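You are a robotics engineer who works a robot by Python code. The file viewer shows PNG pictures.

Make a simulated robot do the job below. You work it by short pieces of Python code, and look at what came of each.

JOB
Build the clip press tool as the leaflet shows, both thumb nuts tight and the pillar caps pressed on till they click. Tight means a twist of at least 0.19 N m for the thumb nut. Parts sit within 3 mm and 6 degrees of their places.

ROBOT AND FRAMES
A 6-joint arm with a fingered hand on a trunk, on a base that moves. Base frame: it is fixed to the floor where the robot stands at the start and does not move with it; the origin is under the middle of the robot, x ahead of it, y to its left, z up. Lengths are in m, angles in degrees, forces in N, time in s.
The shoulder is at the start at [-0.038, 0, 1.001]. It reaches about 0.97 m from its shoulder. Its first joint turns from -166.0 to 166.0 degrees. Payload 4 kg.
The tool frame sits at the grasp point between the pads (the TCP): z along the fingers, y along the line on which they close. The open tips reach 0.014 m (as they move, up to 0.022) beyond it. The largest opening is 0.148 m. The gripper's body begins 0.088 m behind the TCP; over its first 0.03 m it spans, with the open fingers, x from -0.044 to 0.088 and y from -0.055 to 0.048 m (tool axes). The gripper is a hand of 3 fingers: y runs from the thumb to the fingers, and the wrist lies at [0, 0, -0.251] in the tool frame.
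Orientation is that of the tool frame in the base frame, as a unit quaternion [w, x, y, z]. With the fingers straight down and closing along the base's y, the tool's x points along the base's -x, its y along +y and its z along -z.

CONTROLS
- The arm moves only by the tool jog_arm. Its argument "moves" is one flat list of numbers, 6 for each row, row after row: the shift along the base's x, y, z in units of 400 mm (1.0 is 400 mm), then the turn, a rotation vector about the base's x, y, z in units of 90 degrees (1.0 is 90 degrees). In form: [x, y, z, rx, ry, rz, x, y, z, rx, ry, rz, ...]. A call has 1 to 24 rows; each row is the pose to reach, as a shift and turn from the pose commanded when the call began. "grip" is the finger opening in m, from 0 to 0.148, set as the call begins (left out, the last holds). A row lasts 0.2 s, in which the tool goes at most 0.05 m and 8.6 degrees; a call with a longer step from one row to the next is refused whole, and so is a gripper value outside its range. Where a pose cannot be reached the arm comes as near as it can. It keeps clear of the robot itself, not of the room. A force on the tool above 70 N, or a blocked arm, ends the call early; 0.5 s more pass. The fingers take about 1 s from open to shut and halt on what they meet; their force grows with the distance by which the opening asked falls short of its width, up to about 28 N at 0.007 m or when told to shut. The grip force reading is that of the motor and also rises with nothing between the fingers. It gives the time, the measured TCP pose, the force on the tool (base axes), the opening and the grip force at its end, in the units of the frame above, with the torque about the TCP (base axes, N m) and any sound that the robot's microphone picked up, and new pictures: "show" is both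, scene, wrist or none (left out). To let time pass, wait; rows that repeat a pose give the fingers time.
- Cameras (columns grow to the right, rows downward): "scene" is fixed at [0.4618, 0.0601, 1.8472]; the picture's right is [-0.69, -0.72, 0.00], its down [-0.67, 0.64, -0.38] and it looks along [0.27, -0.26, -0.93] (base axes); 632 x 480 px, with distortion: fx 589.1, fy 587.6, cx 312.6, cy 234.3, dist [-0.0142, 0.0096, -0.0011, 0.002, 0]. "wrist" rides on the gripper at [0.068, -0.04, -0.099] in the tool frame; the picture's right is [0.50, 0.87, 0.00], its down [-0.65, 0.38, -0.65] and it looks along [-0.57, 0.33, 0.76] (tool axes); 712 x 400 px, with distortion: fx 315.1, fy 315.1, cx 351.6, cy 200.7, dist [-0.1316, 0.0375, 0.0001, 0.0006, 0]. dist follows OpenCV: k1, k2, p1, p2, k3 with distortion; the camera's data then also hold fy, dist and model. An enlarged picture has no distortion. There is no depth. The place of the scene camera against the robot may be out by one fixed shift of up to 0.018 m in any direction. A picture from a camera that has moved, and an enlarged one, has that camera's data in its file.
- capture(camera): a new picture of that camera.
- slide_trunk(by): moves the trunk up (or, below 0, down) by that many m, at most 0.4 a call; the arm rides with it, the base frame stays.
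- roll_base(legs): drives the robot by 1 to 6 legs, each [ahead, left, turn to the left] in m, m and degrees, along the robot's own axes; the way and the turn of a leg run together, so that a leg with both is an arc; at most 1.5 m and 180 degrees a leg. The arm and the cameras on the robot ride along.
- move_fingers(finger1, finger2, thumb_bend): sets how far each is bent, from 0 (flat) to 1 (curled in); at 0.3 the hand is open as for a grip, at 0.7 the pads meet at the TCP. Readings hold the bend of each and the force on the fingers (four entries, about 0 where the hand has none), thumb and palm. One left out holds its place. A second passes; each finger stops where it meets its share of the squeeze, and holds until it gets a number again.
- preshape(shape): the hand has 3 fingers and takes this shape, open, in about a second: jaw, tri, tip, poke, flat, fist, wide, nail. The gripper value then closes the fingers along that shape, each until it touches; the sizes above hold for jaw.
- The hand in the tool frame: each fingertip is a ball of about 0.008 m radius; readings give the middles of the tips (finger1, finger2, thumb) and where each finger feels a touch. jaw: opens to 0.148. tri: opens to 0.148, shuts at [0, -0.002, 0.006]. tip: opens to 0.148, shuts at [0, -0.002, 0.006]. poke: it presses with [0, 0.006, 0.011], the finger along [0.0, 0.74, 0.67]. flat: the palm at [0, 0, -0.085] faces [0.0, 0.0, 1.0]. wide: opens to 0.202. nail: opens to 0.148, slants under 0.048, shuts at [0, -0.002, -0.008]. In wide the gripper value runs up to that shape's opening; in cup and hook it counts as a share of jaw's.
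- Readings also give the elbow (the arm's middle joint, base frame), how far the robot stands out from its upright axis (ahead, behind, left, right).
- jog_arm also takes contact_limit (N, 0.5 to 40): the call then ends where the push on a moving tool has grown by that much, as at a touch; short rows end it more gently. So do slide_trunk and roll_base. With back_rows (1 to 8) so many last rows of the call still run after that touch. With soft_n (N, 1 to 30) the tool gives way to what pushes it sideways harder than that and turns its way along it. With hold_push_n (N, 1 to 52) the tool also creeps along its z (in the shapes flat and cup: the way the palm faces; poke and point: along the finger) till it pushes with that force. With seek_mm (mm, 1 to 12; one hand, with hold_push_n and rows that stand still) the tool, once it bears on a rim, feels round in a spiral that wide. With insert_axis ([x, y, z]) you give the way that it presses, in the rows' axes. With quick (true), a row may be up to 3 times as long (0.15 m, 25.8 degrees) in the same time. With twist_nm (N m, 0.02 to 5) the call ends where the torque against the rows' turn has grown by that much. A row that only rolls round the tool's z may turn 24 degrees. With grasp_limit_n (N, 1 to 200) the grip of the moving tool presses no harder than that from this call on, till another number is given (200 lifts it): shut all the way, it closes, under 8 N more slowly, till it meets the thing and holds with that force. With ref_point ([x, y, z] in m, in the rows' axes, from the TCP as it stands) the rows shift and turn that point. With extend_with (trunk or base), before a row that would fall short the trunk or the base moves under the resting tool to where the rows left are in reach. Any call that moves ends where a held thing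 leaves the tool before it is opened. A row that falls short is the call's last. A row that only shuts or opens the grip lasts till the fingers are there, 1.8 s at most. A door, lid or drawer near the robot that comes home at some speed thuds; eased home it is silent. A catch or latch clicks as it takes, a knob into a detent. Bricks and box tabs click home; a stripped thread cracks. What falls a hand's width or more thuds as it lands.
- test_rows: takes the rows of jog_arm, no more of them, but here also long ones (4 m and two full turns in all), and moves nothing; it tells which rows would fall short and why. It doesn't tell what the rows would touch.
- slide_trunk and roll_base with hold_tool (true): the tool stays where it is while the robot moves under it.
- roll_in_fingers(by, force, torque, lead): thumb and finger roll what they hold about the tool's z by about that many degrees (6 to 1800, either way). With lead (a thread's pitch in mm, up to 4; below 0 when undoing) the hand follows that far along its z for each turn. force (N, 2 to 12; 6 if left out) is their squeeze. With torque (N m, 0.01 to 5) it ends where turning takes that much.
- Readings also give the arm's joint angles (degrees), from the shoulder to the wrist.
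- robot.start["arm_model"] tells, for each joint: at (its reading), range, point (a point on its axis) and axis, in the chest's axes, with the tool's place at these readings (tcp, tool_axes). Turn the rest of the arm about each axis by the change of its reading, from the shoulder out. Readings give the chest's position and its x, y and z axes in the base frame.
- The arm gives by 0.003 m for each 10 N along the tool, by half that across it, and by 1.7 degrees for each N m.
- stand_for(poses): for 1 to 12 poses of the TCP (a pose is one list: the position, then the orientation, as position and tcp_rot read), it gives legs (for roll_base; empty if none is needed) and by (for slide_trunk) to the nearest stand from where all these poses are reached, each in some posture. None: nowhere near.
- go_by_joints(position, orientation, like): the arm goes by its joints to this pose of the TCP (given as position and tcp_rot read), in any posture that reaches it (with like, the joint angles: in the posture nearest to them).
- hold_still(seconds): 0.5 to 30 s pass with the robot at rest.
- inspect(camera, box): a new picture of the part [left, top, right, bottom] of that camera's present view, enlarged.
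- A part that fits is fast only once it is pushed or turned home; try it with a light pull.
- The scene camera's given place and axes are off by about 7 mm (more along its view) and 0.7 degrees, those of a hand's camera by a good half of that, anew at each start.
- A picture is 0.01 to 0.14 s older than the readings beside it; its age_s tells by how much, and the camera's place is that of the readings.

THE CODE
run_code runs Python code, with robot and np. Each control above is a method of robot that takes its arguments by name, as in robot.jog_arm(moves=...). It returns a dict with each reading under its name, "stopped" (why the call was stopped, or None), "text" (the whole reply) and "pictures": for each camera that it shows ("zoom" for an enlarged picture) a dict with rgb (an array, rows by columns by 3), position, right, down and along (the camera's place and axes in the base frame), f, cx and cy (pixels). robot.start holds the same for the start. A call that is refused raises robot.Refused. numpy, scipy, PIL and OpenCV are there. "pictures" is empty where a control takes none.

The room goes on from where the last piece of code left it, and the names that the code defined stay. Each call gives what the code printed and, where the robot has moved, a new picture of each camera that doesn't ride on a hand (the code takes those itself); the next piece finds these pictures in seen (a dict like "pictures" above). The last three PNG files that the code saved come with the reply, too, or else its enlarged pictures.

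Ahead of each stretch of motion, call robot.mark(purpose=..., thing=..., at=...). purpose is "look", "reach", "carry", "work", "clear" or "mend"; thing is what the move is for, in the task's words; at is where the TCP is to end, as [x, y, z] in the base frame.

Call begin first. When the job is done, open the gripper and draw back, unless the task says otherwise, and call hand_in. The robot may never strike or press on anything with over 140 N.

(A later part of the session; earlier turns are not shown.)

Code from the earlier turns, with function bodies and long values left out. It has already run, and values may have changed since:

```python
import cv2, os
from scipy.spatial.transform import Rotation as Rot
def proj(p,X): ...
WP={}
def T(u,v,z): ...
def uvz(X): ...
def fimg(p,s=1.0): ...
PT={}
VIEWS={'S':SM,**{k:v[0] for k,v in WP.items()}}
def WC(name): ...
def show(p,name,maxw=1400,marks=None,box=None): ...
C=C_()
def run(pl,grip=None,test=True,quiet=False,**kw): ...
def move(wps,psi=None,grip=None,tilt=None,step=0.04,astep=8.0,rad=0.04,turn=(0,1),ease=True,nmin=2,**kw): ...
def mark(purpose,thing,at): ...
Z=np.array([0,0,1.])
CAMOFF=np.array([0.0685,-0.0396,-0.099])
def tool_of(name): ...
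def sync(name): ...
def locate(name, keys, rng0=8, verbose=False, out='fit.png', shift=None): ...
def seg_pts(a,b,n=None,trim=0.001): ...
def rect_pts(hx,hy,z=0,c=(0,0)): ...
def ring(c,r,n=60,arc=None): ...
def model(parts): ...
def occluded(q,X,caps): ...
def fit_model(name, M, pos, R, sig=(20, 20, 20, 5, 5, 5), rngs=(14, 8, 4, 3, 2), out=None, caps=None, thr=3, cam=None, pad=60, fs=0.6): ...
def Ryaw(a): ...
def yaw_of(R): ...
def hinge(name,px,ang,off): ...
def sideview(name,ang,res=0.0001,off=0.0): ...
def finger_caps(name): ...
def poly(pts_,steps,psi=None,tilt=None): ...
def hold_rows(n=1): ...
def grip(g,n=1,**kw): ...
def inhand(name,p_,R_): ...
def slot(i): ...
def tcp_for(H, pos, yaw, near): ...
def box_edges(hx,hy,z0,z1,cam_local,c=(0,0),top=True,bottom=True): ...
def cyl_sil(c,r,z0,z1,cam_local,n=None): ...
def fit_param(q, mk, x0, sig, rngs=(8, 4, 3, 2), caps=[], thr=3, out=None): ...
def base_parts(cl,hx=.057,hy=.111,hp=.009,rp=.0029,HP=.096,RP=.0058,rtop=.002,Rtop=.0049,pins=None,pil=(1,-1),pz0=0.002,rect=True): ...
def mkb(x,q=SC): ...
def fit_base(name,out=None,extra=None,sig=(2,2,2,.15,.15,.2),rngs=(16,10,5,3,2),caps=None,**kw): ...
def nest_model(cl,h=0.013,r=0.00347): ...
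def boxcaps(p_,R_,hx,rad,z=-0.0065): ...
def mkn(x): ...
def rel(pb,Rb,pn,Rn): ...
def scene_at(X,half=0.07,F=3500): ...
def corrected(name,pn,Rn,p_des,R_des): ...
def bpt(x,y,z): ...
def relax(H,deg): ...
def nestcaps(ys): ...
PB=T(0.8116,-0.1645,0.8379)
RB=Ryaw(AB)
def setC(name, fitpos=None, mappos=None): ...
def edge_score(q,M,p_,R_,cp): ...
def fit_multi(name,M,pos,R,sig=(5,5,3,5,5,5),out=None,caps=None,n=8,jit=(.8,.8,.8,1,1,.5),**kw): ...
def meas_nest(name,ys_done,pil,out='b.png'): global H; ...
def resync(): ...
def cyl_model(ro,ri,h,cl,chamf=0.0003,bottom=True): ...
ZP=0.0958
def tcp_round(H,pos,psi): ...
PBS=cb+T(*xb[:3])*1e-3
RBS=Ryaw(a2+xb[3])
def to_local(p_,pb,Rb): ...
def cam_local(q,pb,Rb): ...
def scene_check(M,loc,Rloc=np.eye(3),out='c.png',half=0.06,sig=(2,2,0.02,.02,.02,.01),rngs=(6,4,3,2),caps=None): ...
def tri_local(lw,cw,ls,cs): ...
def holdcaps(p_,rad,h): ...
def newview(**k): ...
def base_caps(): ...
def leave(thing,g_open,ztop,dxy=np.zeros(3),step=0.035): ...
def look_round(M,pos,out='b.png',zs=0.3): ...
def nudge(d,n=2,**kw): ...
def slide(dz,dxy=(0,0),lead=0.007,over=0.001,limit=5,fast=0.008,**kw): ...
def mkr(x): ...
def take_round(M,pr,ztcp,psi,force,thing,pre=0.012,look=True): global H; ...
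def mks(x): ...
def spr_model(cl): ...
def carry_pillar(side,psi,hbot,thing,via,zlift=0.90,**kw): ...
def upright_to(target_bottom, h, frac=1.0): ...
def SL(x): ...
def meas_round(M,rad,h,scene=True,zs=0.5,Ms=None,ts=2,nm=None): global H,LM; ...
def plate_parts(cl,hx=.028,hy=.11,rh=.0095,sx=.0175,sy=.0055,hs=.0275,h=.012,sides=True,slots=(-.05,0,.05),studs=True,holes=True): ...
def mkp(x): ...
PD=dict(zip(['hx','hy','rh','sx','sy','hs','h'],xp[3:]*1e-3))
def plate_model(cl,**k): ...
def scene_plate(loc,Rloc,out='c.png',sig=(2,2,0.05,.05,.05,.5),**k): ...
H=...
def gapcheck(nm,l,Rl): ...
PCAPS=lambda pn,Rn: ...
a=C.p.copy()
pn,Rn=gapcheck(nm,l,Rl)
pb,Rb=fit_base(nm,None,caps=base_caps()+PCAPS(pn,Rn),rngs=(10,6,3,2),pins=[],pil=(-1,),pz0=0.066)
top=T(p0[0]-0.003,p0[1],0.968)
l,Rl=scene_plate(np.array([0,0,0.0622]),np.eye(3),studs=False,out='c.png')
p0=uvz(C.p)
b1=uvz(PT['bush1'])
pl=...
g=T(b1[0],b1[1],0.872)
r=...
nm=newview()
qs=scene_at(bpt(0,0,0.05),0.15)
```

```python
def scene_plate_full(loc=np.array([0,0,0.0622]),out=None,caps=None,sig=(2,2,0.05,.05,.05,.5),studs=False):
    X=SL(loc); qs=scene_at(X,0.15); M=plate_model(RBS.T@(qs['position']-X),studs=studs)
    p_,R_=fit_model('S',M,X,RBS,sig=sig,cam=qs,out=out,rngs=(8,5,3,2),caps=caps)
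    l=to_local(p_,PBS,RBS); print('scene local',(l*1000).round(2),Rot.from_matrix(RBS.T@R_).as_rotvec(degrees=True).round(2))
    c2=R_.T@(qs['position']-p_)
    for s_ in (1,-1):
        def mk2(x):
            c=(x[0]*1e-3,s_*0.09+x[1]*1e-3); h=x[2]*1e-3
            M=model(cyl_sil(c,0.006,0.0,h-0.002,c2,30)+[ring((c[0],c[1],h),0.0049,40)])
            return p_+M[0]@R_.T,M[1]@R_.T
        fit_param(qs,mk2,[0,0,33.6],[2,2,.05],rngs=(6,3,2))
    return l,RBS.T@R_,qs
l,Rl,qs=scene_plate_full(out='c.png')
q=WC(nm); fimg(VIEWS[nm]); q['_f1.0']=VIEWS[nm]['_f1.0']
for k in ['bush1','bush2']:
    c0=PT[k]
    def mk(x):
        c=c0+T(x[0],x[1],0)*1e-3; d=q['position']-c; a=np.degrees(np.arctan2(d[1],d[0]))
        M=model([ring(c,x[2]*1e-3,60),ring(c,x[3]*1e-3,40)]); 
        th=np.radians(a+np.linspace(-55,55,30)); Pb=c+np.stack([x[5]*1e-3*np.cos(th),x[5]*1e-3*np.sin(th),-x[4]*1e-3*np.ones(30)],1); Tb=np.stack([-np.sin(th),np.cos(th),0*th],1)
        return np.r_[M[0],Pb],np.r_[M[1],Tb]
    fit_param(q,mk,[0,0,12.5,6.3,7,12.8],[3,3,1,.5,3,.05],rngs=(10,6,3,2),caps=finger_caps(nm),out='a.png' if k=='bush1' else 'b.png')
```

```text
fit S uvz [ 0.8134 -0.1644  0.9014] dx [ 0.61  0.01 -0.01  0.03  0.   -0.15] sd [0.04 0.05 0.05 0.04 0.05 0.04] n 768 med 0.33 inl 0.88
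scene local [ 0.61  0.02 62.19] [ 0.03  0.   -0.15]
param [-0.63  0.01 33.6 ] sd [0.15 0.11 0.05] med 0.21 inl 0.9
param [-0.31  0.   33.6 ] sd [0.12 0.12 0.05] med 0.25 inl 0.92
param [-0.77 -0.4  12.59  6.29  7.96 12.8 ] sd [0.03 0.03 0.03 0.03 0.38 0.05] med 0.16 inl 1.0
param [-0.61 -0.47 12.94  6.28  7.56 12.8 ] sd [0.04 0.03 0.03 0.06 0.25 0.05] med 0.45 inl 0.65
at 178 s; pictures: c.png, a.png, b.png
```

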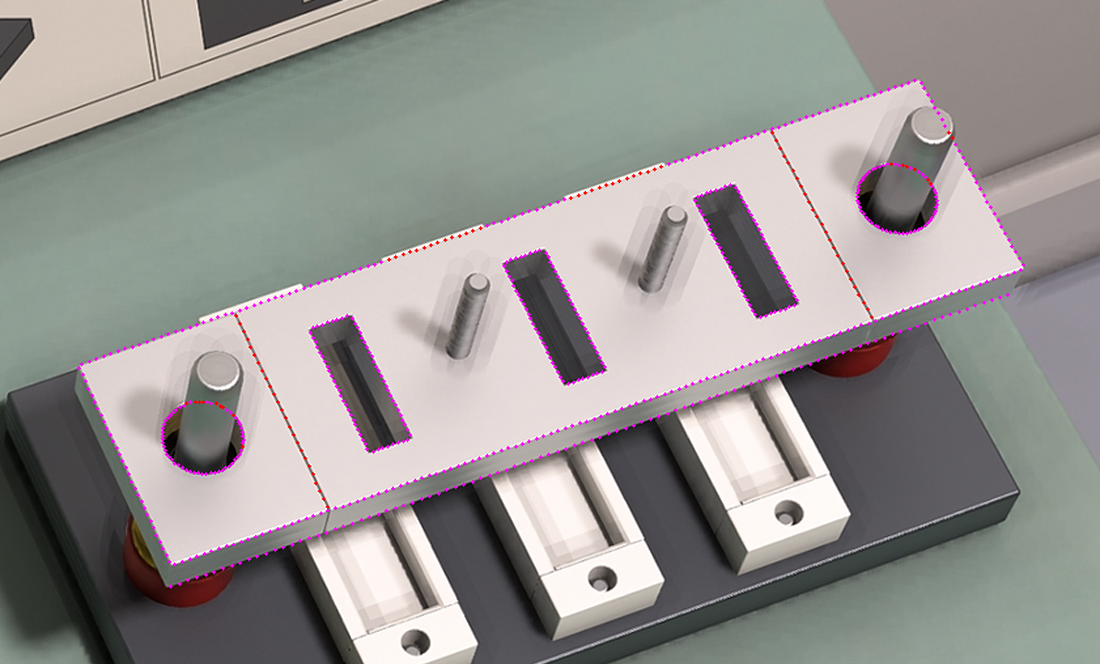

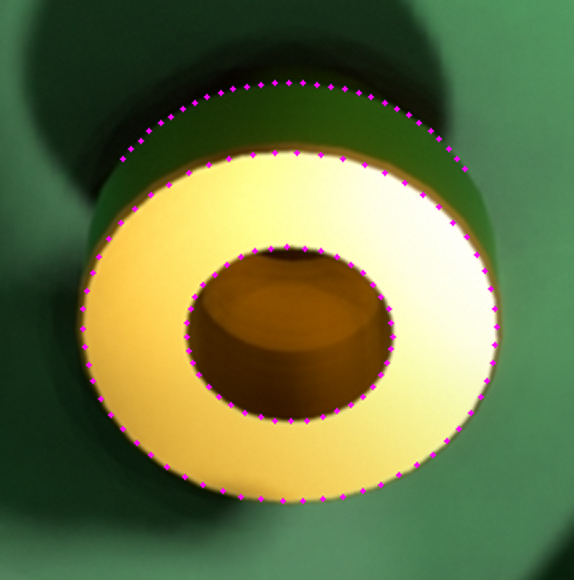

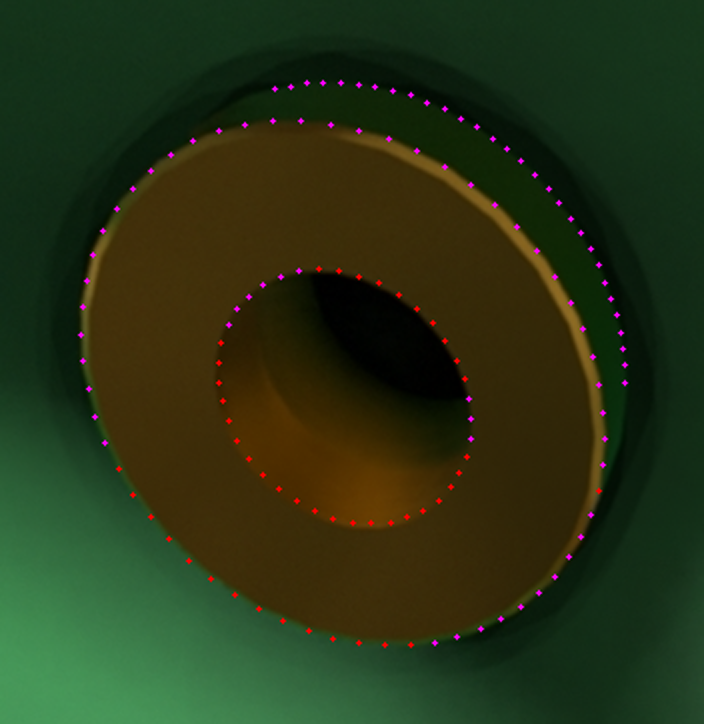

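```python
def arc_to(cl,r,z,half=60,n=30):
    a=np.arctan2(cl[1],cl[0]); th=a+np.radians(np.linspace(-half,half,n))
    return np.stack([r*np.cos(th),r*np.sin(th),z+0*th],1),np.stack([-np.sin(th),np.cos(th),0*th],1)
MBU=model([ring((0,0,0),0.0126,60),ring((0,0,0),0.0063,40)])
def MBUc(cl): return model([ring((0,0,0),0.0126,60),ring((0,0,0),0.0063,40),arc_to(cl,0.0129,-0.0078,50,24)])
pr,Rr=fit_multi(nm,MBU,PT['bush1'],np.eye(3),sig=(3,3,.3,.1,.1,.01),jit=(1.2,1.2,0,0,0,0),n=7); inhand(nm,pr,Rr); setC(nm)
r=take_round(MBU,pr,pr[2]+0.0025,-180,12,'bushing')
```

```text
score 0.98 fit w55 uvz [0.5892 0.1657 0.8436] dx [-0.02 -0.01 -0.04  0.01  0.    0.  ] sd [0.13 0.08 0.23 0.1  0.1  0.01] n 100 med 0.16 inl 1.0
in hand mm [ 0.752  -0.5642 26.8779] axis z in tool [-0.2633 -0.1092] yaw -21.82
setC [0.5886 0.1651 0.8705] was off mm [-1.4573 -1.0477 -1.4733] psi -180.12 tilt [0.1107 0.1987]
t 179.3 stop None | uvz [0.5907 0.1646 0.8474] F [0.4, -0.4, -0.1] T [0.02, -0.02, -0.02] w 0.0396 gf 0.1 
    read-cmd mm [ 1.4664 -1.1582  1.2531] psi -179.98 -180.0 tilt [0.0694 0.2467] j [-7.1, 30.6, 0.0, 133.7, -3.0, 10.3, 100.2] chest z 1.1541
t 180.6 stop None | uvz [0.5908 0.1646 0.8474] F [-0.3, -0.2, 0.2] T [0.02, -0.01, 0.0] w 0.0217 gf 11.8 
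    tips [[0.0145, 0.008, 0.0055], [-0.0148, 0.009, 0.0061], [0.0, -0.0198, 0.0045]] ff [10.8, 10.4, 0.0, 0.1, 9.7] touch [[0.0119, 0.005, 0.0058], [-0.01, 0.0058, 0.0059], [0.0004, -0.0139, 0.0047]]
score 0.93 fit w56 uvz [0.5904 0.1662 0.8449] dx [-0.02 -0.01 -0.02 -0.06 -0.04 -0.  ] sd [0.42 0.23 0.58 0.73 0.74 0.01] n 58 med 0.13 inl 0.97
in hand mm [ 0.2712 -0.9748  3.2416] axis z in tool [-0.4471 -0.1784] yaw -21.69
at 181 s; pictures: scene, b.png, a.png
```

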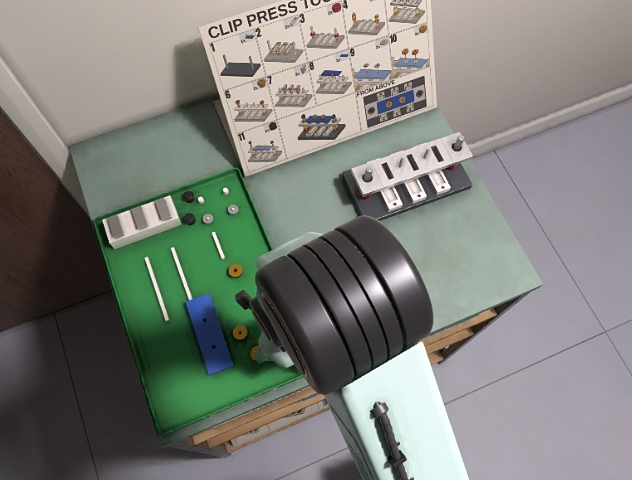

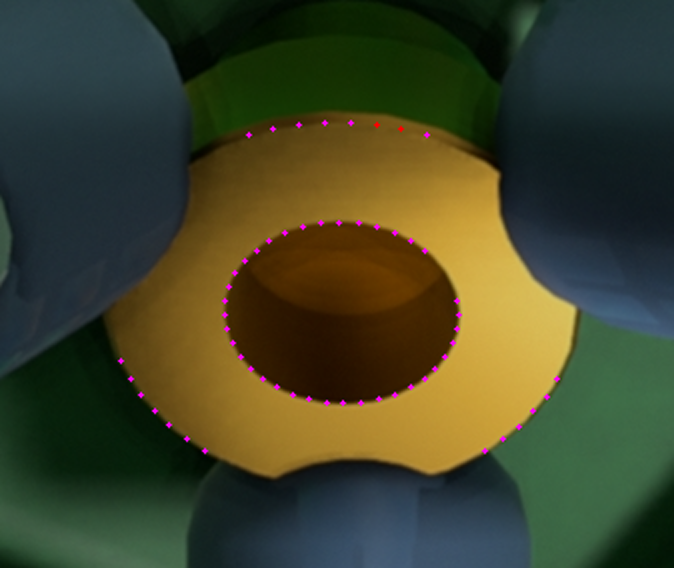

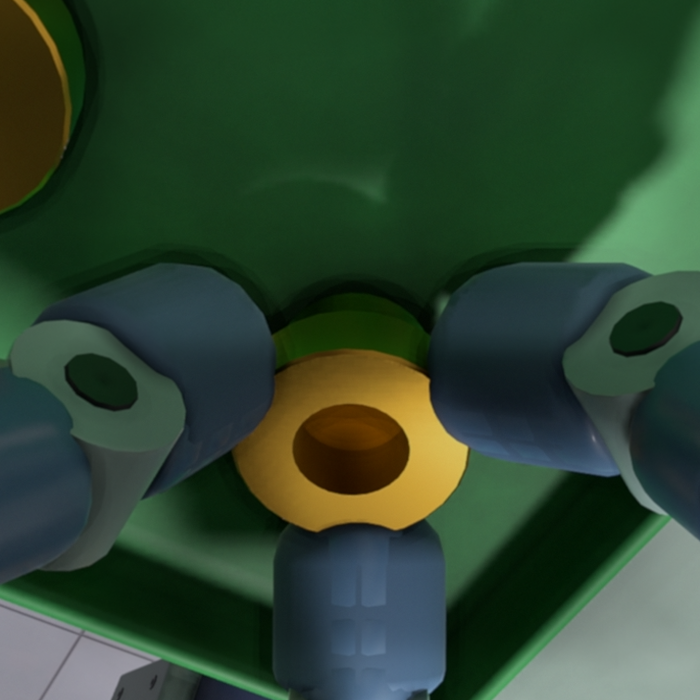

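```python
PLL=np.array([0.00055,0.0,0.0622]); PLY=-0.12
def top_parts(cl,slots=(-.05,0,.05),holes=(1,-1),pil=(1,-1),pz0=0.064,studs=True,ptop=True):
    Rp=Rot.from_euler('z',PLY,degrees=True).as_matrix()
    pp=plate_parts(Rp.T@(cl-PLL),**{**PD,'studs':False,'holes':False,'slots':slots})
    pp=[p for p in pp if not (abs(abs(p[0][0,1])-0.07)<1e-6 and abs(abs(p[0][-1,1])-0.07)<1e-6)]
    pp+=[ring((0,s_*.09,0),PD['rh'],50) for s_ in holes]
    parts=[(PLL+a@Rp.T,b@Rp.T) for a,b in pp]
    for s_ in pil:
        parts+=cyl_sil((0,s_*.09),0.006,pz0,ZP-0.002,cl,20)
        if ptop: parts.append(ring((0,s_*.09,ZP),0.0049,30))
    return parts
def stud_caps(): return [(bpt(0,y,0.064),bpt(0,y,0.092),0.0035) for y in(-.025,.025)]
def pil_caps(): return [(bpt(0,y,0.066),bpt(0,y,0.09),0.0056) for y in(-.09,.09)]
TKW={}; TCAPS=[]
def fit_top(nm,out=None,caps=None,sig=(2,2,2,.15,.15,.15),rngs=(14,8,4,3,2),**kw):
    q=WC(nm); cl=RB.T@(q['position']-PB); M=model(top_parts(cl,**{**TKW,**kw}))
    return fit_model(nm,M,PB,RB,sig=sig,out=out,rngs=rngs,caps=(caps or [])+stud_caps()+TCAPS)
def meas_round(M,rad,h,scene=True,zs=0.5,Ms=None,ts=2,nm=None,top_out=None):
    global H,LM
    nm=nm or newview(); P,R=tool_of(nm)
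    if callable(M): M=M(H[1].T@(CAMOFF-H[0]))
    pr,Rr=fit_multi(nm,M,P+R@H[0],R@H[1],sig=(3,3,zs,ts,ts,.01),out='b.png',jit=(.5,.5,.3,.7,.7,0),n=9)
    pb,Rb=fit_top(nm,top_out,caps=holdcaps(pr,rad+0.003,h)+holdcaps(pr-0.3*h*Z,rad+0.001,h),sig=(2,2,2,.12,.12,.12))
    lw=to_local(pr,pb,Rb); cw=to_local(WC(nm)['position'],pb,Rb); X=lw
    if scene:
        ls,Rl,cs=scene_check(Ms or M,lw,out=None); X=tri_local(lw,cw,ls,cs)
    H=inhand(nm,pr,Rr); ax=Rb.T@Rr[:,2]
    tp=np.array(WP[nm][1]['fingertips']); A=2*(tp[1:,:2]-tp[0,:2]); cc=np.linalg.solve(A,(tp[1:,:2]**2).sum(1)-(tp[0,:2]**2).sum())
    print('>> top',(X*1000).round(2),'axis deg',np.degrees(ax[:2]).round(2),'bottom',((X-h*ax)*1000).round(2),'tips centre',(cc*1000).round(1),'tri in hand',(R.T@(pb+Rb@X-P)*1000).round(1))
    LM=dict(nm=nm,pb=pb,Rb=Rb,X=X,ax=ax,pr=pr,Rr=Rr)
    if scene:
        qs=scene_at(SL(X),0.05); im=cv2.resize(qs['rgb'],None,fx=3,fy=3,interpolation=cv2.INTER_CUBIC); q3=dict(qs); q3.update(f=qs['f']*3,cx=qs['cx']*3+1,cy=qs['cy']*3+1,rgb=im)
        c=proj(q3,SL(X-h*ax))[0]; show(q3,'c.png',marks={'t':SL(ring(X,rad)[0]),'b':SL(ring(X-h*ax,rad)[0])},box=(c[0]-350,c[1]-400,c[0]+350,c[1]+250))
    return X,lw,ax
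r=carry_pillar(-1,-180,0.0192,'bushing',(0.74,-0.13),zlift=0.90)
X,lw,ax=meas_round(MBUc,0.013,0.0192,Ms=MBU,top_out='a.png')
```

```text
t 184.5 stop None | uvz [ 0.8113 -0.2563  0.9619] F [1.2, -0.2, -0.5] T [0.01, -0.01, 0.01] w 0.022 gf 11.9 
    read-cmd mm [ 1.8484 -0.8488 -0.2416] psi -179.98 -180 tilt [-0.2035 -0.1558] j [34.1, 55.7, 0.0, 51.1, 3.3, 68.4, 55.0] chest z 1.1541
score 0.81 fit w57 uvz [ 0.8112 -0.254   0.9592] dx [ 0.07  0.05  0.13 -0.25 -0.24  0.  ] sd [0.26 0.14 0.37 0.76 0.58 0.01] n 71 med 0.31 inl 0.85
fit w57 uvz [ 0.8121 -0.1644  0.8385] dx [ 0.52  0.11  0.57 -0.06  0.02 -0.1 ] sd [0.11 0.08 0.09 0.08 0.1  0.05] n 401 med 0.55 inl 0.59
fit S uvz [ 0.812  -0.2537  0.9598] dx [ 0.03  0.43  0.   -0.   -0.    0.  ] sd [0.1  0.11 0.02 0.02 0.02 0.01] n 100 med 0.32 inl 0.82
wrist [  1.1  -89.72 120.59] scene [  1.13 -89.29 120.59] tri [  1.16 -89.52 120.57] miss 0.39
in hand mm [ 0.0929 -0.797   3.6973] axis z in tool [-0.5302 -1.1288] yaw -21.69
>> top [  1.16 -89.52 120.57] axis deg [-0.73  1.24] bottom [  1.4  -89.93 101.37] tips centre [-0.5 -1.9] tri in hand [ 0.2 -1.   3.7]
at 184 s; pictures: scene, b.png, a.png, c.png
```

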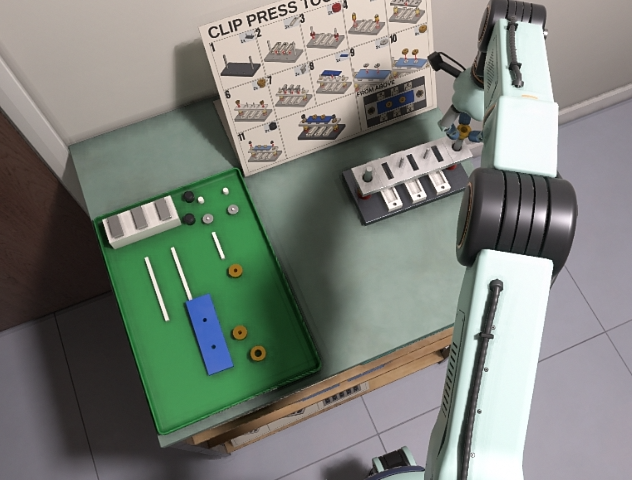

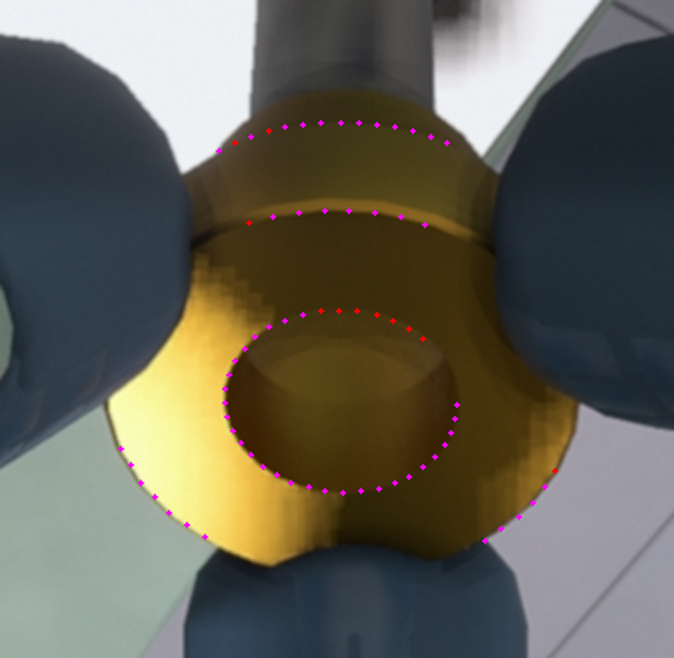

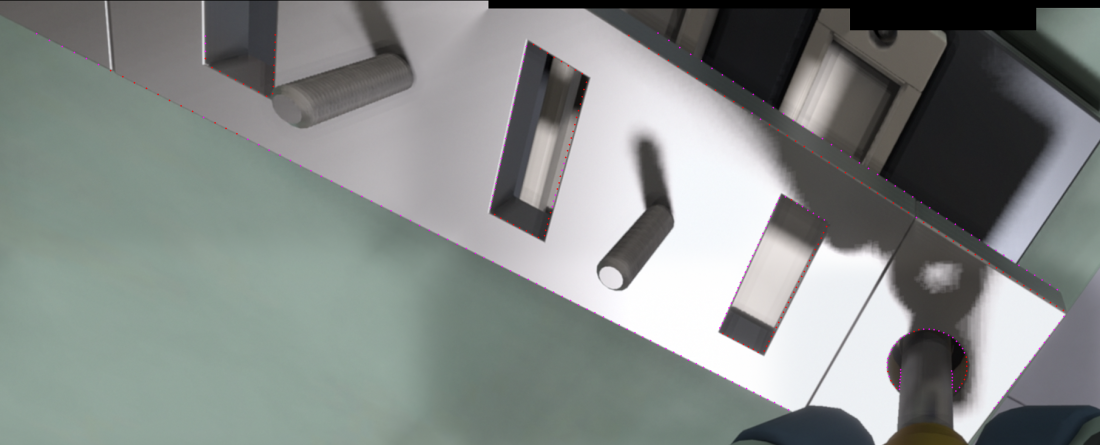

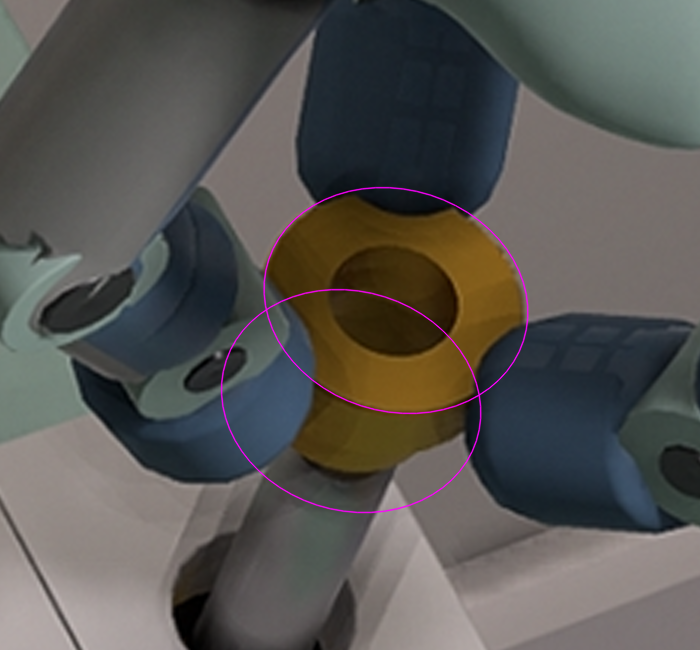

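```python
mark('carry','bushing',C.p+RB@np.array([-0.0012,-0.0002,-0.0475]))
r=nudge((-0.0011,-0.0002,-0.0034),contact_limit=3)
X,lw,ax=meas_round(MBUc,0.013,0.0192,Ms=MBU)
```

```text
t 185.4 stop None | uvz [ 0.8109 -0.2558  0.9583] F [-0.2, -0.7, -0.2] T [-0.02, 0.0, 0.02] w 0.022 gf 12.1 
    read-cmd mm [ 2.5448 -0.1888 -0.4416] psi -179.98 -180 tilt [-0.2035 -0.1558] j [34.1, 55.7, 0.0, 51.7, 3.4, 67.8, 55.0] chest z 1.1541
score 0.83 fit w58 uvz [ 0.8106 -0.2546  0.9553] dx [ 0.03  0.02  0.05  0.   -0.03  0.  ] sd [0.26 0.14 0.36 0.77 0.58 0.01] n 69 med 0.3 inl 0.87
fit w58 uvz [ 0.8124 -0.1649  0.8379] dx [ 0.8  -0.45  0.02 -0.02  0.04 -0.  ] sd [0.11 0.07 0.09 0.08 0.1  0.05] n 389 med 0.54 inl 0.58
fit S uvz [ 0.8109 -0.2536  0.9566] dx [-0.05  0.46  0.   -0.   -0.    0.  ] sd [0.1  0.11 0.02 0.02 0.02 0.01] n 100 med 0.24 inl 0.82
wrist [  0.05 -89.66 117.32] scene [ -0.01 -89.21 117.32] tri [  0.06 -89.49 117.22] miss 0.4
in hand mm [ 0.1901 -0.8395  3.5603] axis z in tool [-0.5684 -1.2105] yaw -21.69
>> top [  0.06 -89.49 117.22] axis deg [-0.78  1.32] bottom [  0.32 -89.93  98.03] tips centre [-0.2 -2. ] tri in hand [ 0.2 -1.   3.7]
at 185 s; pictures: scene, b.png, c.png
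```

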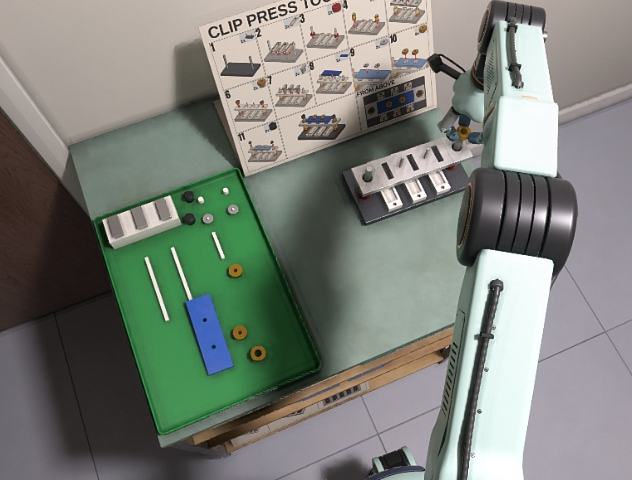

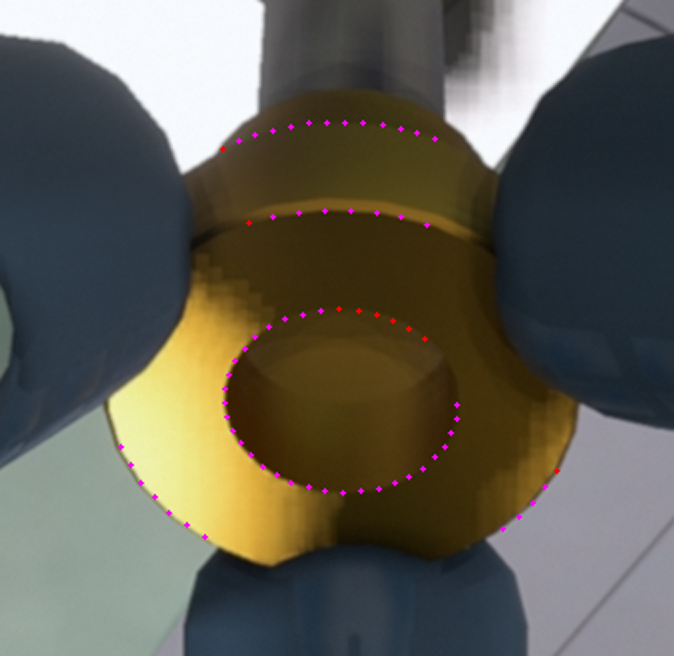

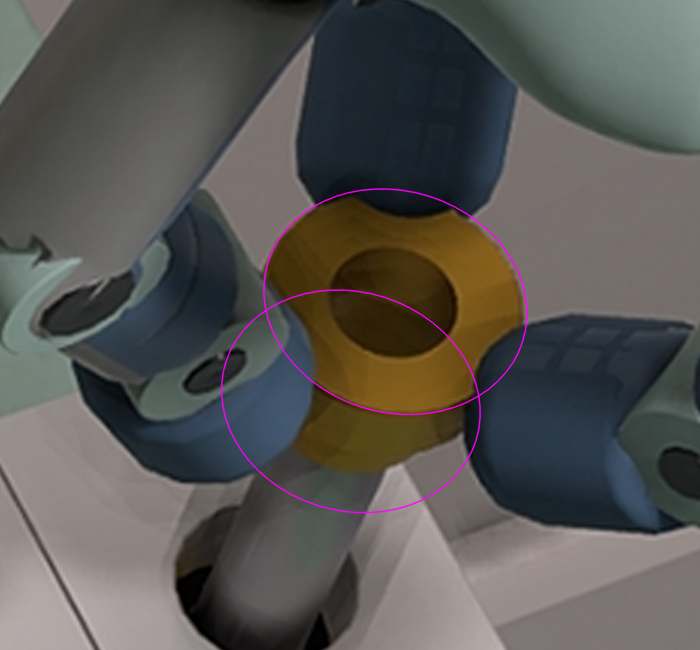

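```python
def slide_z(zs,dxy=(0,0),limit=5,**kw):
    a=C.p+RB@np.array([dxy[0],dxy[1],0]); z0=C.p[2]
    r=run([(a-z*1e-3*Z,C.psi,C.tilt) for z in zs],contact_limit=limit,**kw)
    print('went mm',round((z0-C.p[2])*1000,2),r['finger forces'],r['fingertips']); return r
r=slide_z([1.2,2.8,4.5,7,12,17,22,27,32,34.5,36,37.5,39.5,42,44],dxy=(0,-0.0001),limit=5)
nm=newview(); q=WC(nm); c=proj(q,bpt(0,-.09,0.07))[0]; show(q,'a.png',box=(c[0]-450,c[1]-450,c[0]+450,c[1]+300))
X,lw,ax=meas_round(MBUc,0.013,0.0192,Ms=MBU,nm=nm)
```

```text
t 188.8 stop None | uvz [ 0.8105 -0.2557  0.9148] F [0.5, 0.0, -1.0] T [0.03, 0.01, -0.04] w 0.022 gf 12.4 
    read-cmd mm [2.1572 0.079  0.0584] psi -179.98 -180 tilt [-0.2035 -0.1558] j [34.0, 58.9, 0.0, 52.6, 3.5, 63.6, 54.8] chest z 1.1541
went mm 44.0 [10.4, 10.5, 0.0, 0.0, 11.1, 0.1] [[0.0145, 0.008, 0.0055], [-0.0148, 0.0082, 0.006], [0.0, -0.0198, 0.0045]]
score 0.64 fit w59 uvz [ 0.8104 -0.2556  0.9116] dx [0.06 0.02 0.09 0.27 0.03 0.  ] sd [0.23 0.13 0.35 0.86 0.65 0.01] n 69 med 0.58 inl 0.58
fit w59 uvz [ 0.8125 -0.1657  0.8382] dx [ 0.94 -1.17  0.34 -0.07 -0.19 -0.12] sd [0.13 0.08 0.07 0.07 0.1  0.05] n 329 med 1.26 inl 0.42
fit S uvz [ 0.8108 -0.2544  0.9125] dx [-0.28 -0.06  0.   -0.   -0.   -0.  ] sd [0.14 0.16 0.02 0.02 0.02 0.01] n 100 med 0.84 inl 0.56
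wrist [  0.19 -90.01  73.28] scene [ -0.09 -90.08  73.28] tri [  0.01 -90.15  73.04] miss 0.08
in hand mm [ 0.348  -0.8238  3.2937] axis z in tool [ 0.2747 -0.3913] yaw -21.7
>> top [  0.01 -90.15  73.04] axis deg [0.22 0.47] bottom [ -0.06 -90.31  53.84] tips centre [-0.2 -2. ] tri in hand [ 0.2 -0.7  3.5]
at 189 s; pictures: scene, a.png, b.png, c.png
```

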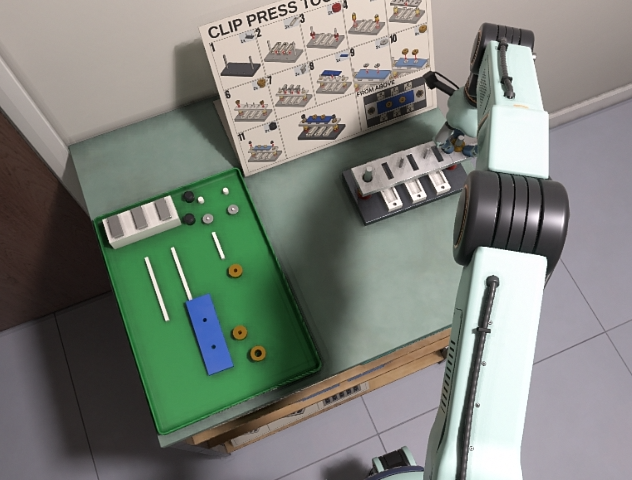

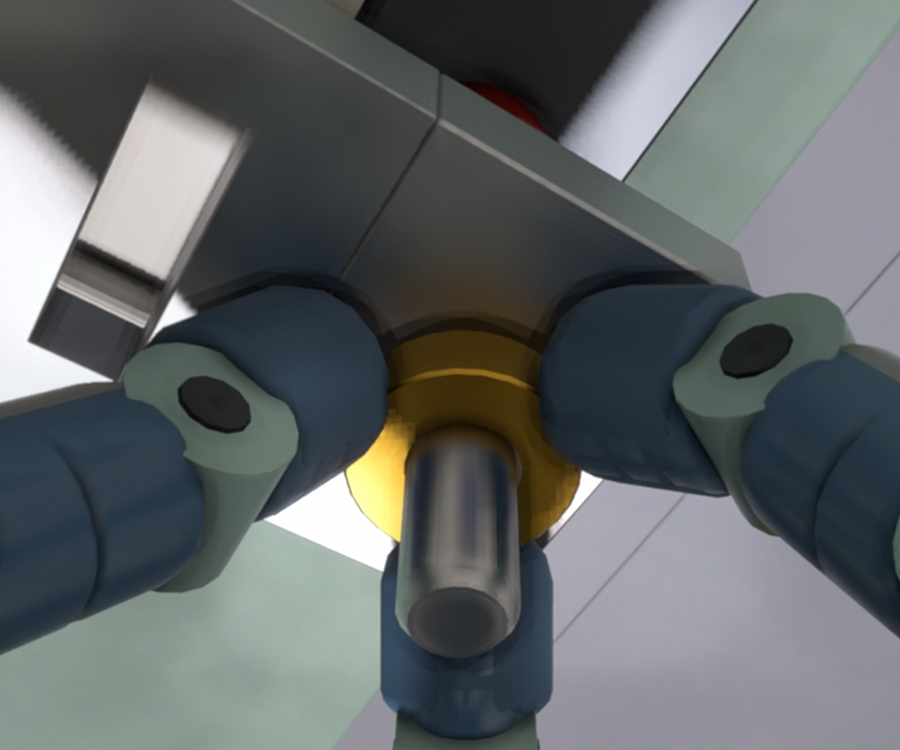

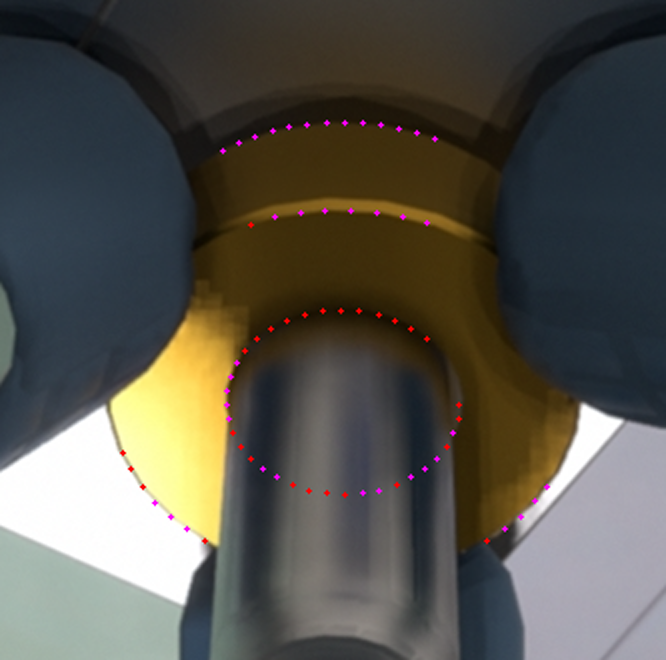

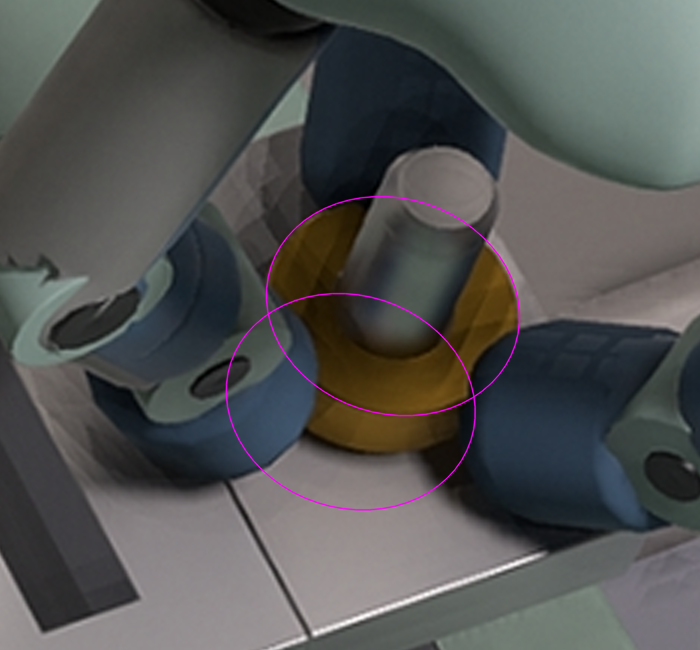

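```python
p0=uvz(C.p); b2=uvz(PT['bush2'])
mark('clear','bushing',T(p0[0],p0[1],0.962))
r=run(hold_rows(1)+[(T(p0[0],p0[1],p0[2]+dz),C.psi,C.tilt) for dz in (0.003,0.016,0.036)],grip=0.040)
g=T(b2[0]-0.0005,b2[1]-0.0005,0.870); mark('reach','bushing',g)
r=move([T(p0[0]-0.002,p0[1]+0.002,0.972),T(0.72,-0.07,0.965),T(b2[0],b2[1],0.90),g],psi=-180,tilt=np.zeros(3),rad=[0.015,0.06,0.025])
pr,nm=look_round(MBU,PT['bush2'])
l,Rl,qs=scene_plate_full(); show(qs,'a.png')
ls,_,_=scene_check(model([ring((0,0,0),0.0128,60,)]),np.array([0,-.09,0.0702]),out='c.png',caps=[(SL((0,-.09,0.07)),SL((0,-.09,0.095)),0.007)]); print(ls*1000)
```

```text
t 190.6 stop None | uvz [ 0.8104 -0.2552  0.9517] F [0.1, -0.7, 0.0] T [0.01, -0.01, 0.0] w 0.0399 gf 0.1 
    read-cmd mm [2.1023 0.4877 0.9584] psi -179.98 -180 tilt [-0.1819 -0.2683] j [34.1, 56.2, 0.0, 51.9, 3.4, 66.9, 54.9] chest z 1.1541
t 194.3 stop None | uvz [0.6062 0.2186 0.8695] F [0.5, -0.5, -0.7] T [0.0, -0.03, 0.0] w 0.0399 gf 0.1 
    read-cmd mm [ 1.0616 -0.4365 -0.5   ] psi -179.98 -180.0 tilt [-0.2035 -0.1558] j [-15.0, 28.3, 0.0, 129.5, -6.0, 16.7, 110.9] chest z 1.1541
score 0.98 fit w60 uvz [0.6063 0.2212 0.8439] dx [ 0.03  0.02  0.05  0.01  0.   -0.  ] sd [0.13 0.08 0.23 0.1  0.1  0.01] n 100 med 0.18 inl 1.0
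in hand mm [-0.7815 -1.1282 28.2225] axis z in tool [0.184  0.1777] yaw -21.7
setC [0.607  0.2201 0.8721] was off mm [1.8674 1.0283 2.1033] psi -180.0 tilt [-0.1829 -0.1656]
fit S uvz [ 0.8134 -0.1644  0.9014] dx [ 0.6   0.01 -0.01  0.03  0.   -0.14] sd [0.04 0.05 0.05 0.05 0.05 0.04] n 768 med 0.34 inl 0.82
scene local [ 0.6   0.02 62.19] [ 0.03  0.01 -0.14]
param [-0.63  0.02 33.6 ] sd [0.15 0.11 0.05] med 0.23 inl 0.89
param [-0.3  -0.01 33.6 ] sd [0.11 0.11 0.05] med 0.24 inl 0.87
fit S uvz [ 0.811  -0.2547  0.9095] dx [ 0.12 -0.33  0.    0.    0.   -0.  ] sd [0.21 0.18 0.02 0.02 0.02 0.01] n 49 med 0.54 inl 0.94
[  0.1253 -90.3302  70.2   ]
at 194 s; pictures: scene, b.png, a.png, c.png
```

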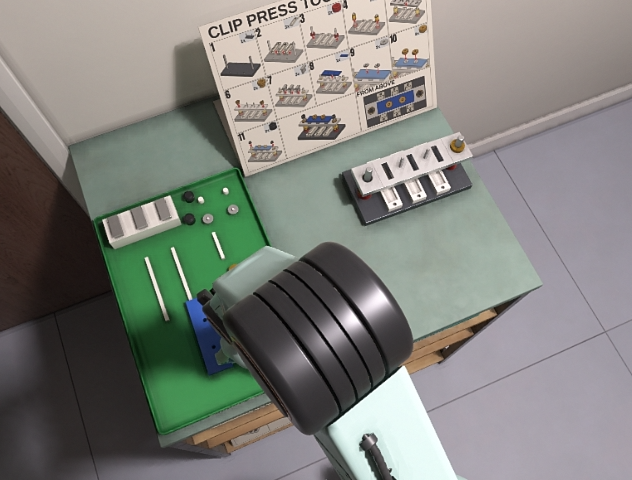

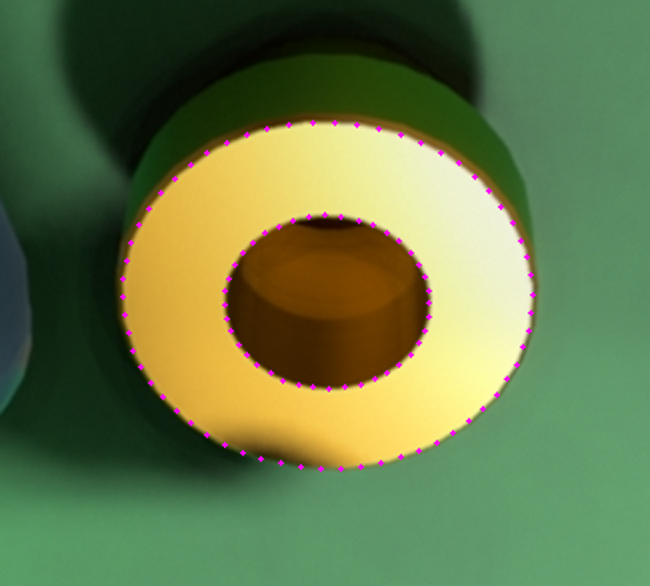

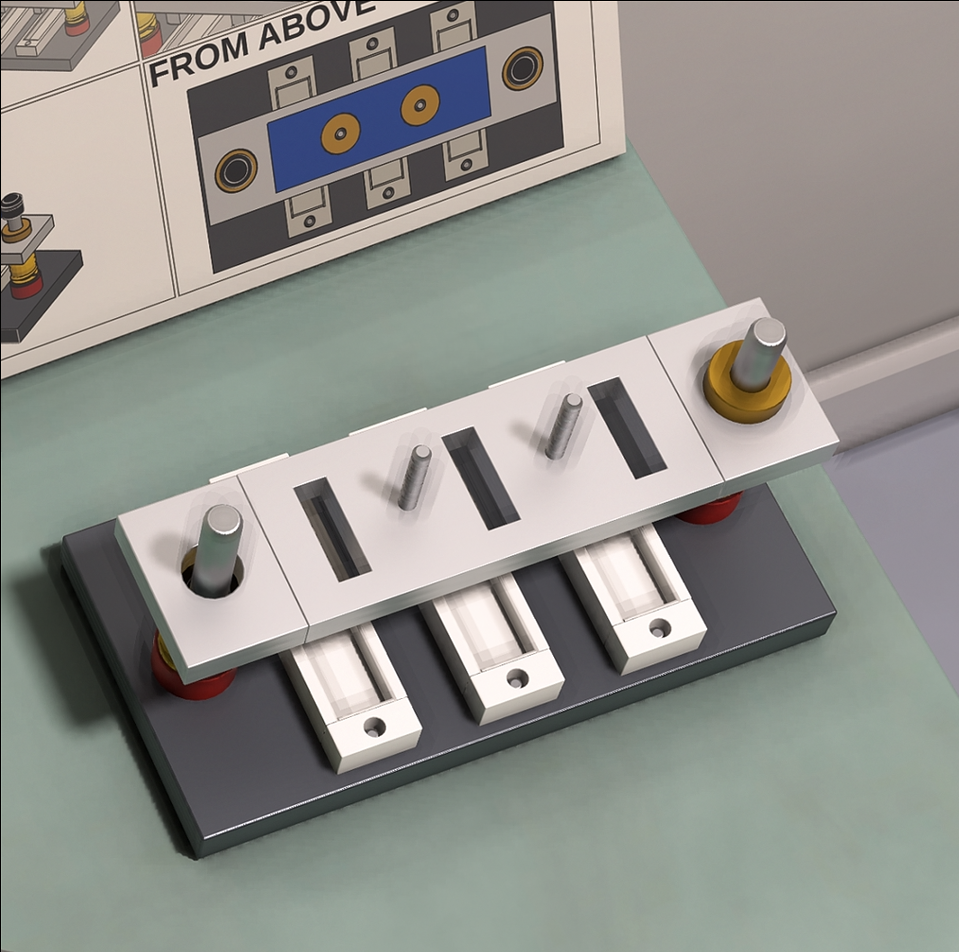

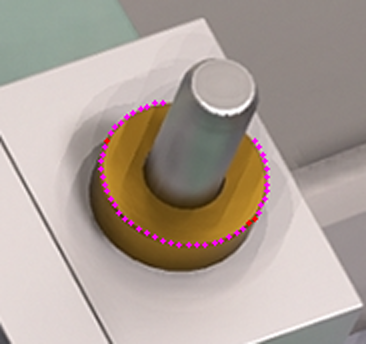

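```python
r=take_round(MBU,pr,pr[2]+0.0028,-180,12,'bushing')
assert not r['stopped'] and 0.019<r['gripper_width']<0.025 and H[0][2]<0.0052, 'check'
r=carry_pillar(1,-180,0.0192,'bushing',(0.75,0.0),zlift=0.90)
TCAPS=[(bpt(0,-.09,0.064),bpt(0,-.09,0.066),0.0135)]
TKW=dict(holes=(1,))
X,lw,ax=meas_round(MBUc,0.013,0.0192,Ms=MBU,top_out='a.png')
```

```text
t 196.0 stop None | uvz [0.6053 0.2193 0.8465] F [-0.5, 0.1, 0.3] T [-0.01, -0.03, 0.03] w 0.0399 gf 0.0 
    read-cmd mm [-1.0379 -1.8058 -0.1754] psi -180.09 -180.0 tilt [0.0481 0.3592] j [-15.0, 32.5, 0.0, 128.6, -5.7, 13.8, 110.7] chest z 1.1541
t 197.3 stop None | uvz [0.6052 0.2193 0.8465] F [0.5, 0.1, -0.5] T [0.01, 0.02, 0.0] w 0.0206 gf 12.5 
    tips [[0.0152, 0.0094, 0.0063], [-0.0162, 0.0094, 0.0054], [0.0004, -0.0178, 0.0062]] ff [8.9, 8.9, 0.1, 0.1, 8.4] touch [[0.0104, 0.0065, 0.0056], [-0.0113, 0.0066, 0.0057], [-0.0001, -0.0121, 0.0061]]
score 0.98 fit w61 uvz [0.6051 0.2204 0.8444] dx [ 0.08  0.04  0.1   0.03 -0.03 -0.  ] sd [0.39 0.22 0.53 0.67 0.68 0.01] n 65 med 0.16 inl 1.0
in hand mm [-0.1316  0.2327  2.1944] axis z in tool [ 0.2765 -0.4609] yaw -21.7
t 200.6 stop None | uvz [ 0.8134 -0.0743  0.959 ] F [-1.0, -0.5, 0.1] T [-0.02, -0.02, -0.01] w 0.0213 gf 11.9 
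    read-cmd mm [-0.2301 -0.0189 -2.0944] psi -180.09 -180 tilt [0.0696 0.2466] j [19.4, 41.6, 0.0, 78.5, 2.4, 54.7, 69.5] chest z 1.1541
score 0.84 fit w62 uvz [ 0.8136 -0.0745  0.9574] dx [ 0.03  0.01  0.04  0.1   0.06 -0.  ] sd [0.25 0.15 0.35 0.74 0.66 0.01] n 74 med 0.36 inl 0.93
fit w62 uvz [ 0.8127 -0.1654  0.8378] dx [ 1.15 -0.87 -0.09 -0.06 -0.05 -0.1 ] sd [0.15 0.14 0.17 0.08 0.11 0.03] n 274 med 0.66 inl 0.63
fit S uvz [ 0.8136 -0.0737  0.9589] dx [-0.09 -0.06  0.   -0.    0.    0.  ] sd [0.11 0.11 0.02 0.02 0.02 0.01] n 100 med 0.38 inl 0.82
wrist [ -1.09  90.73 119.67] scene [ -1.18  90.67 119.67] tri [ -1.15  90.67 119.59] miss 0.05
in hand mm [-0.199   0.1974  2.0906] axis z in tool [ 0.7372 -0.2124] yaw -21.7
>> top [ -1.15  90.67 119.59] axis deg [0.87 0.  ] bottom [ -1.44  90.67 100.39] tips centre [ 0. -0.] tri in hand [-0.3  0.3  2.2]
at 201 s; pictures: scene, b.png, a.png, c.png
```

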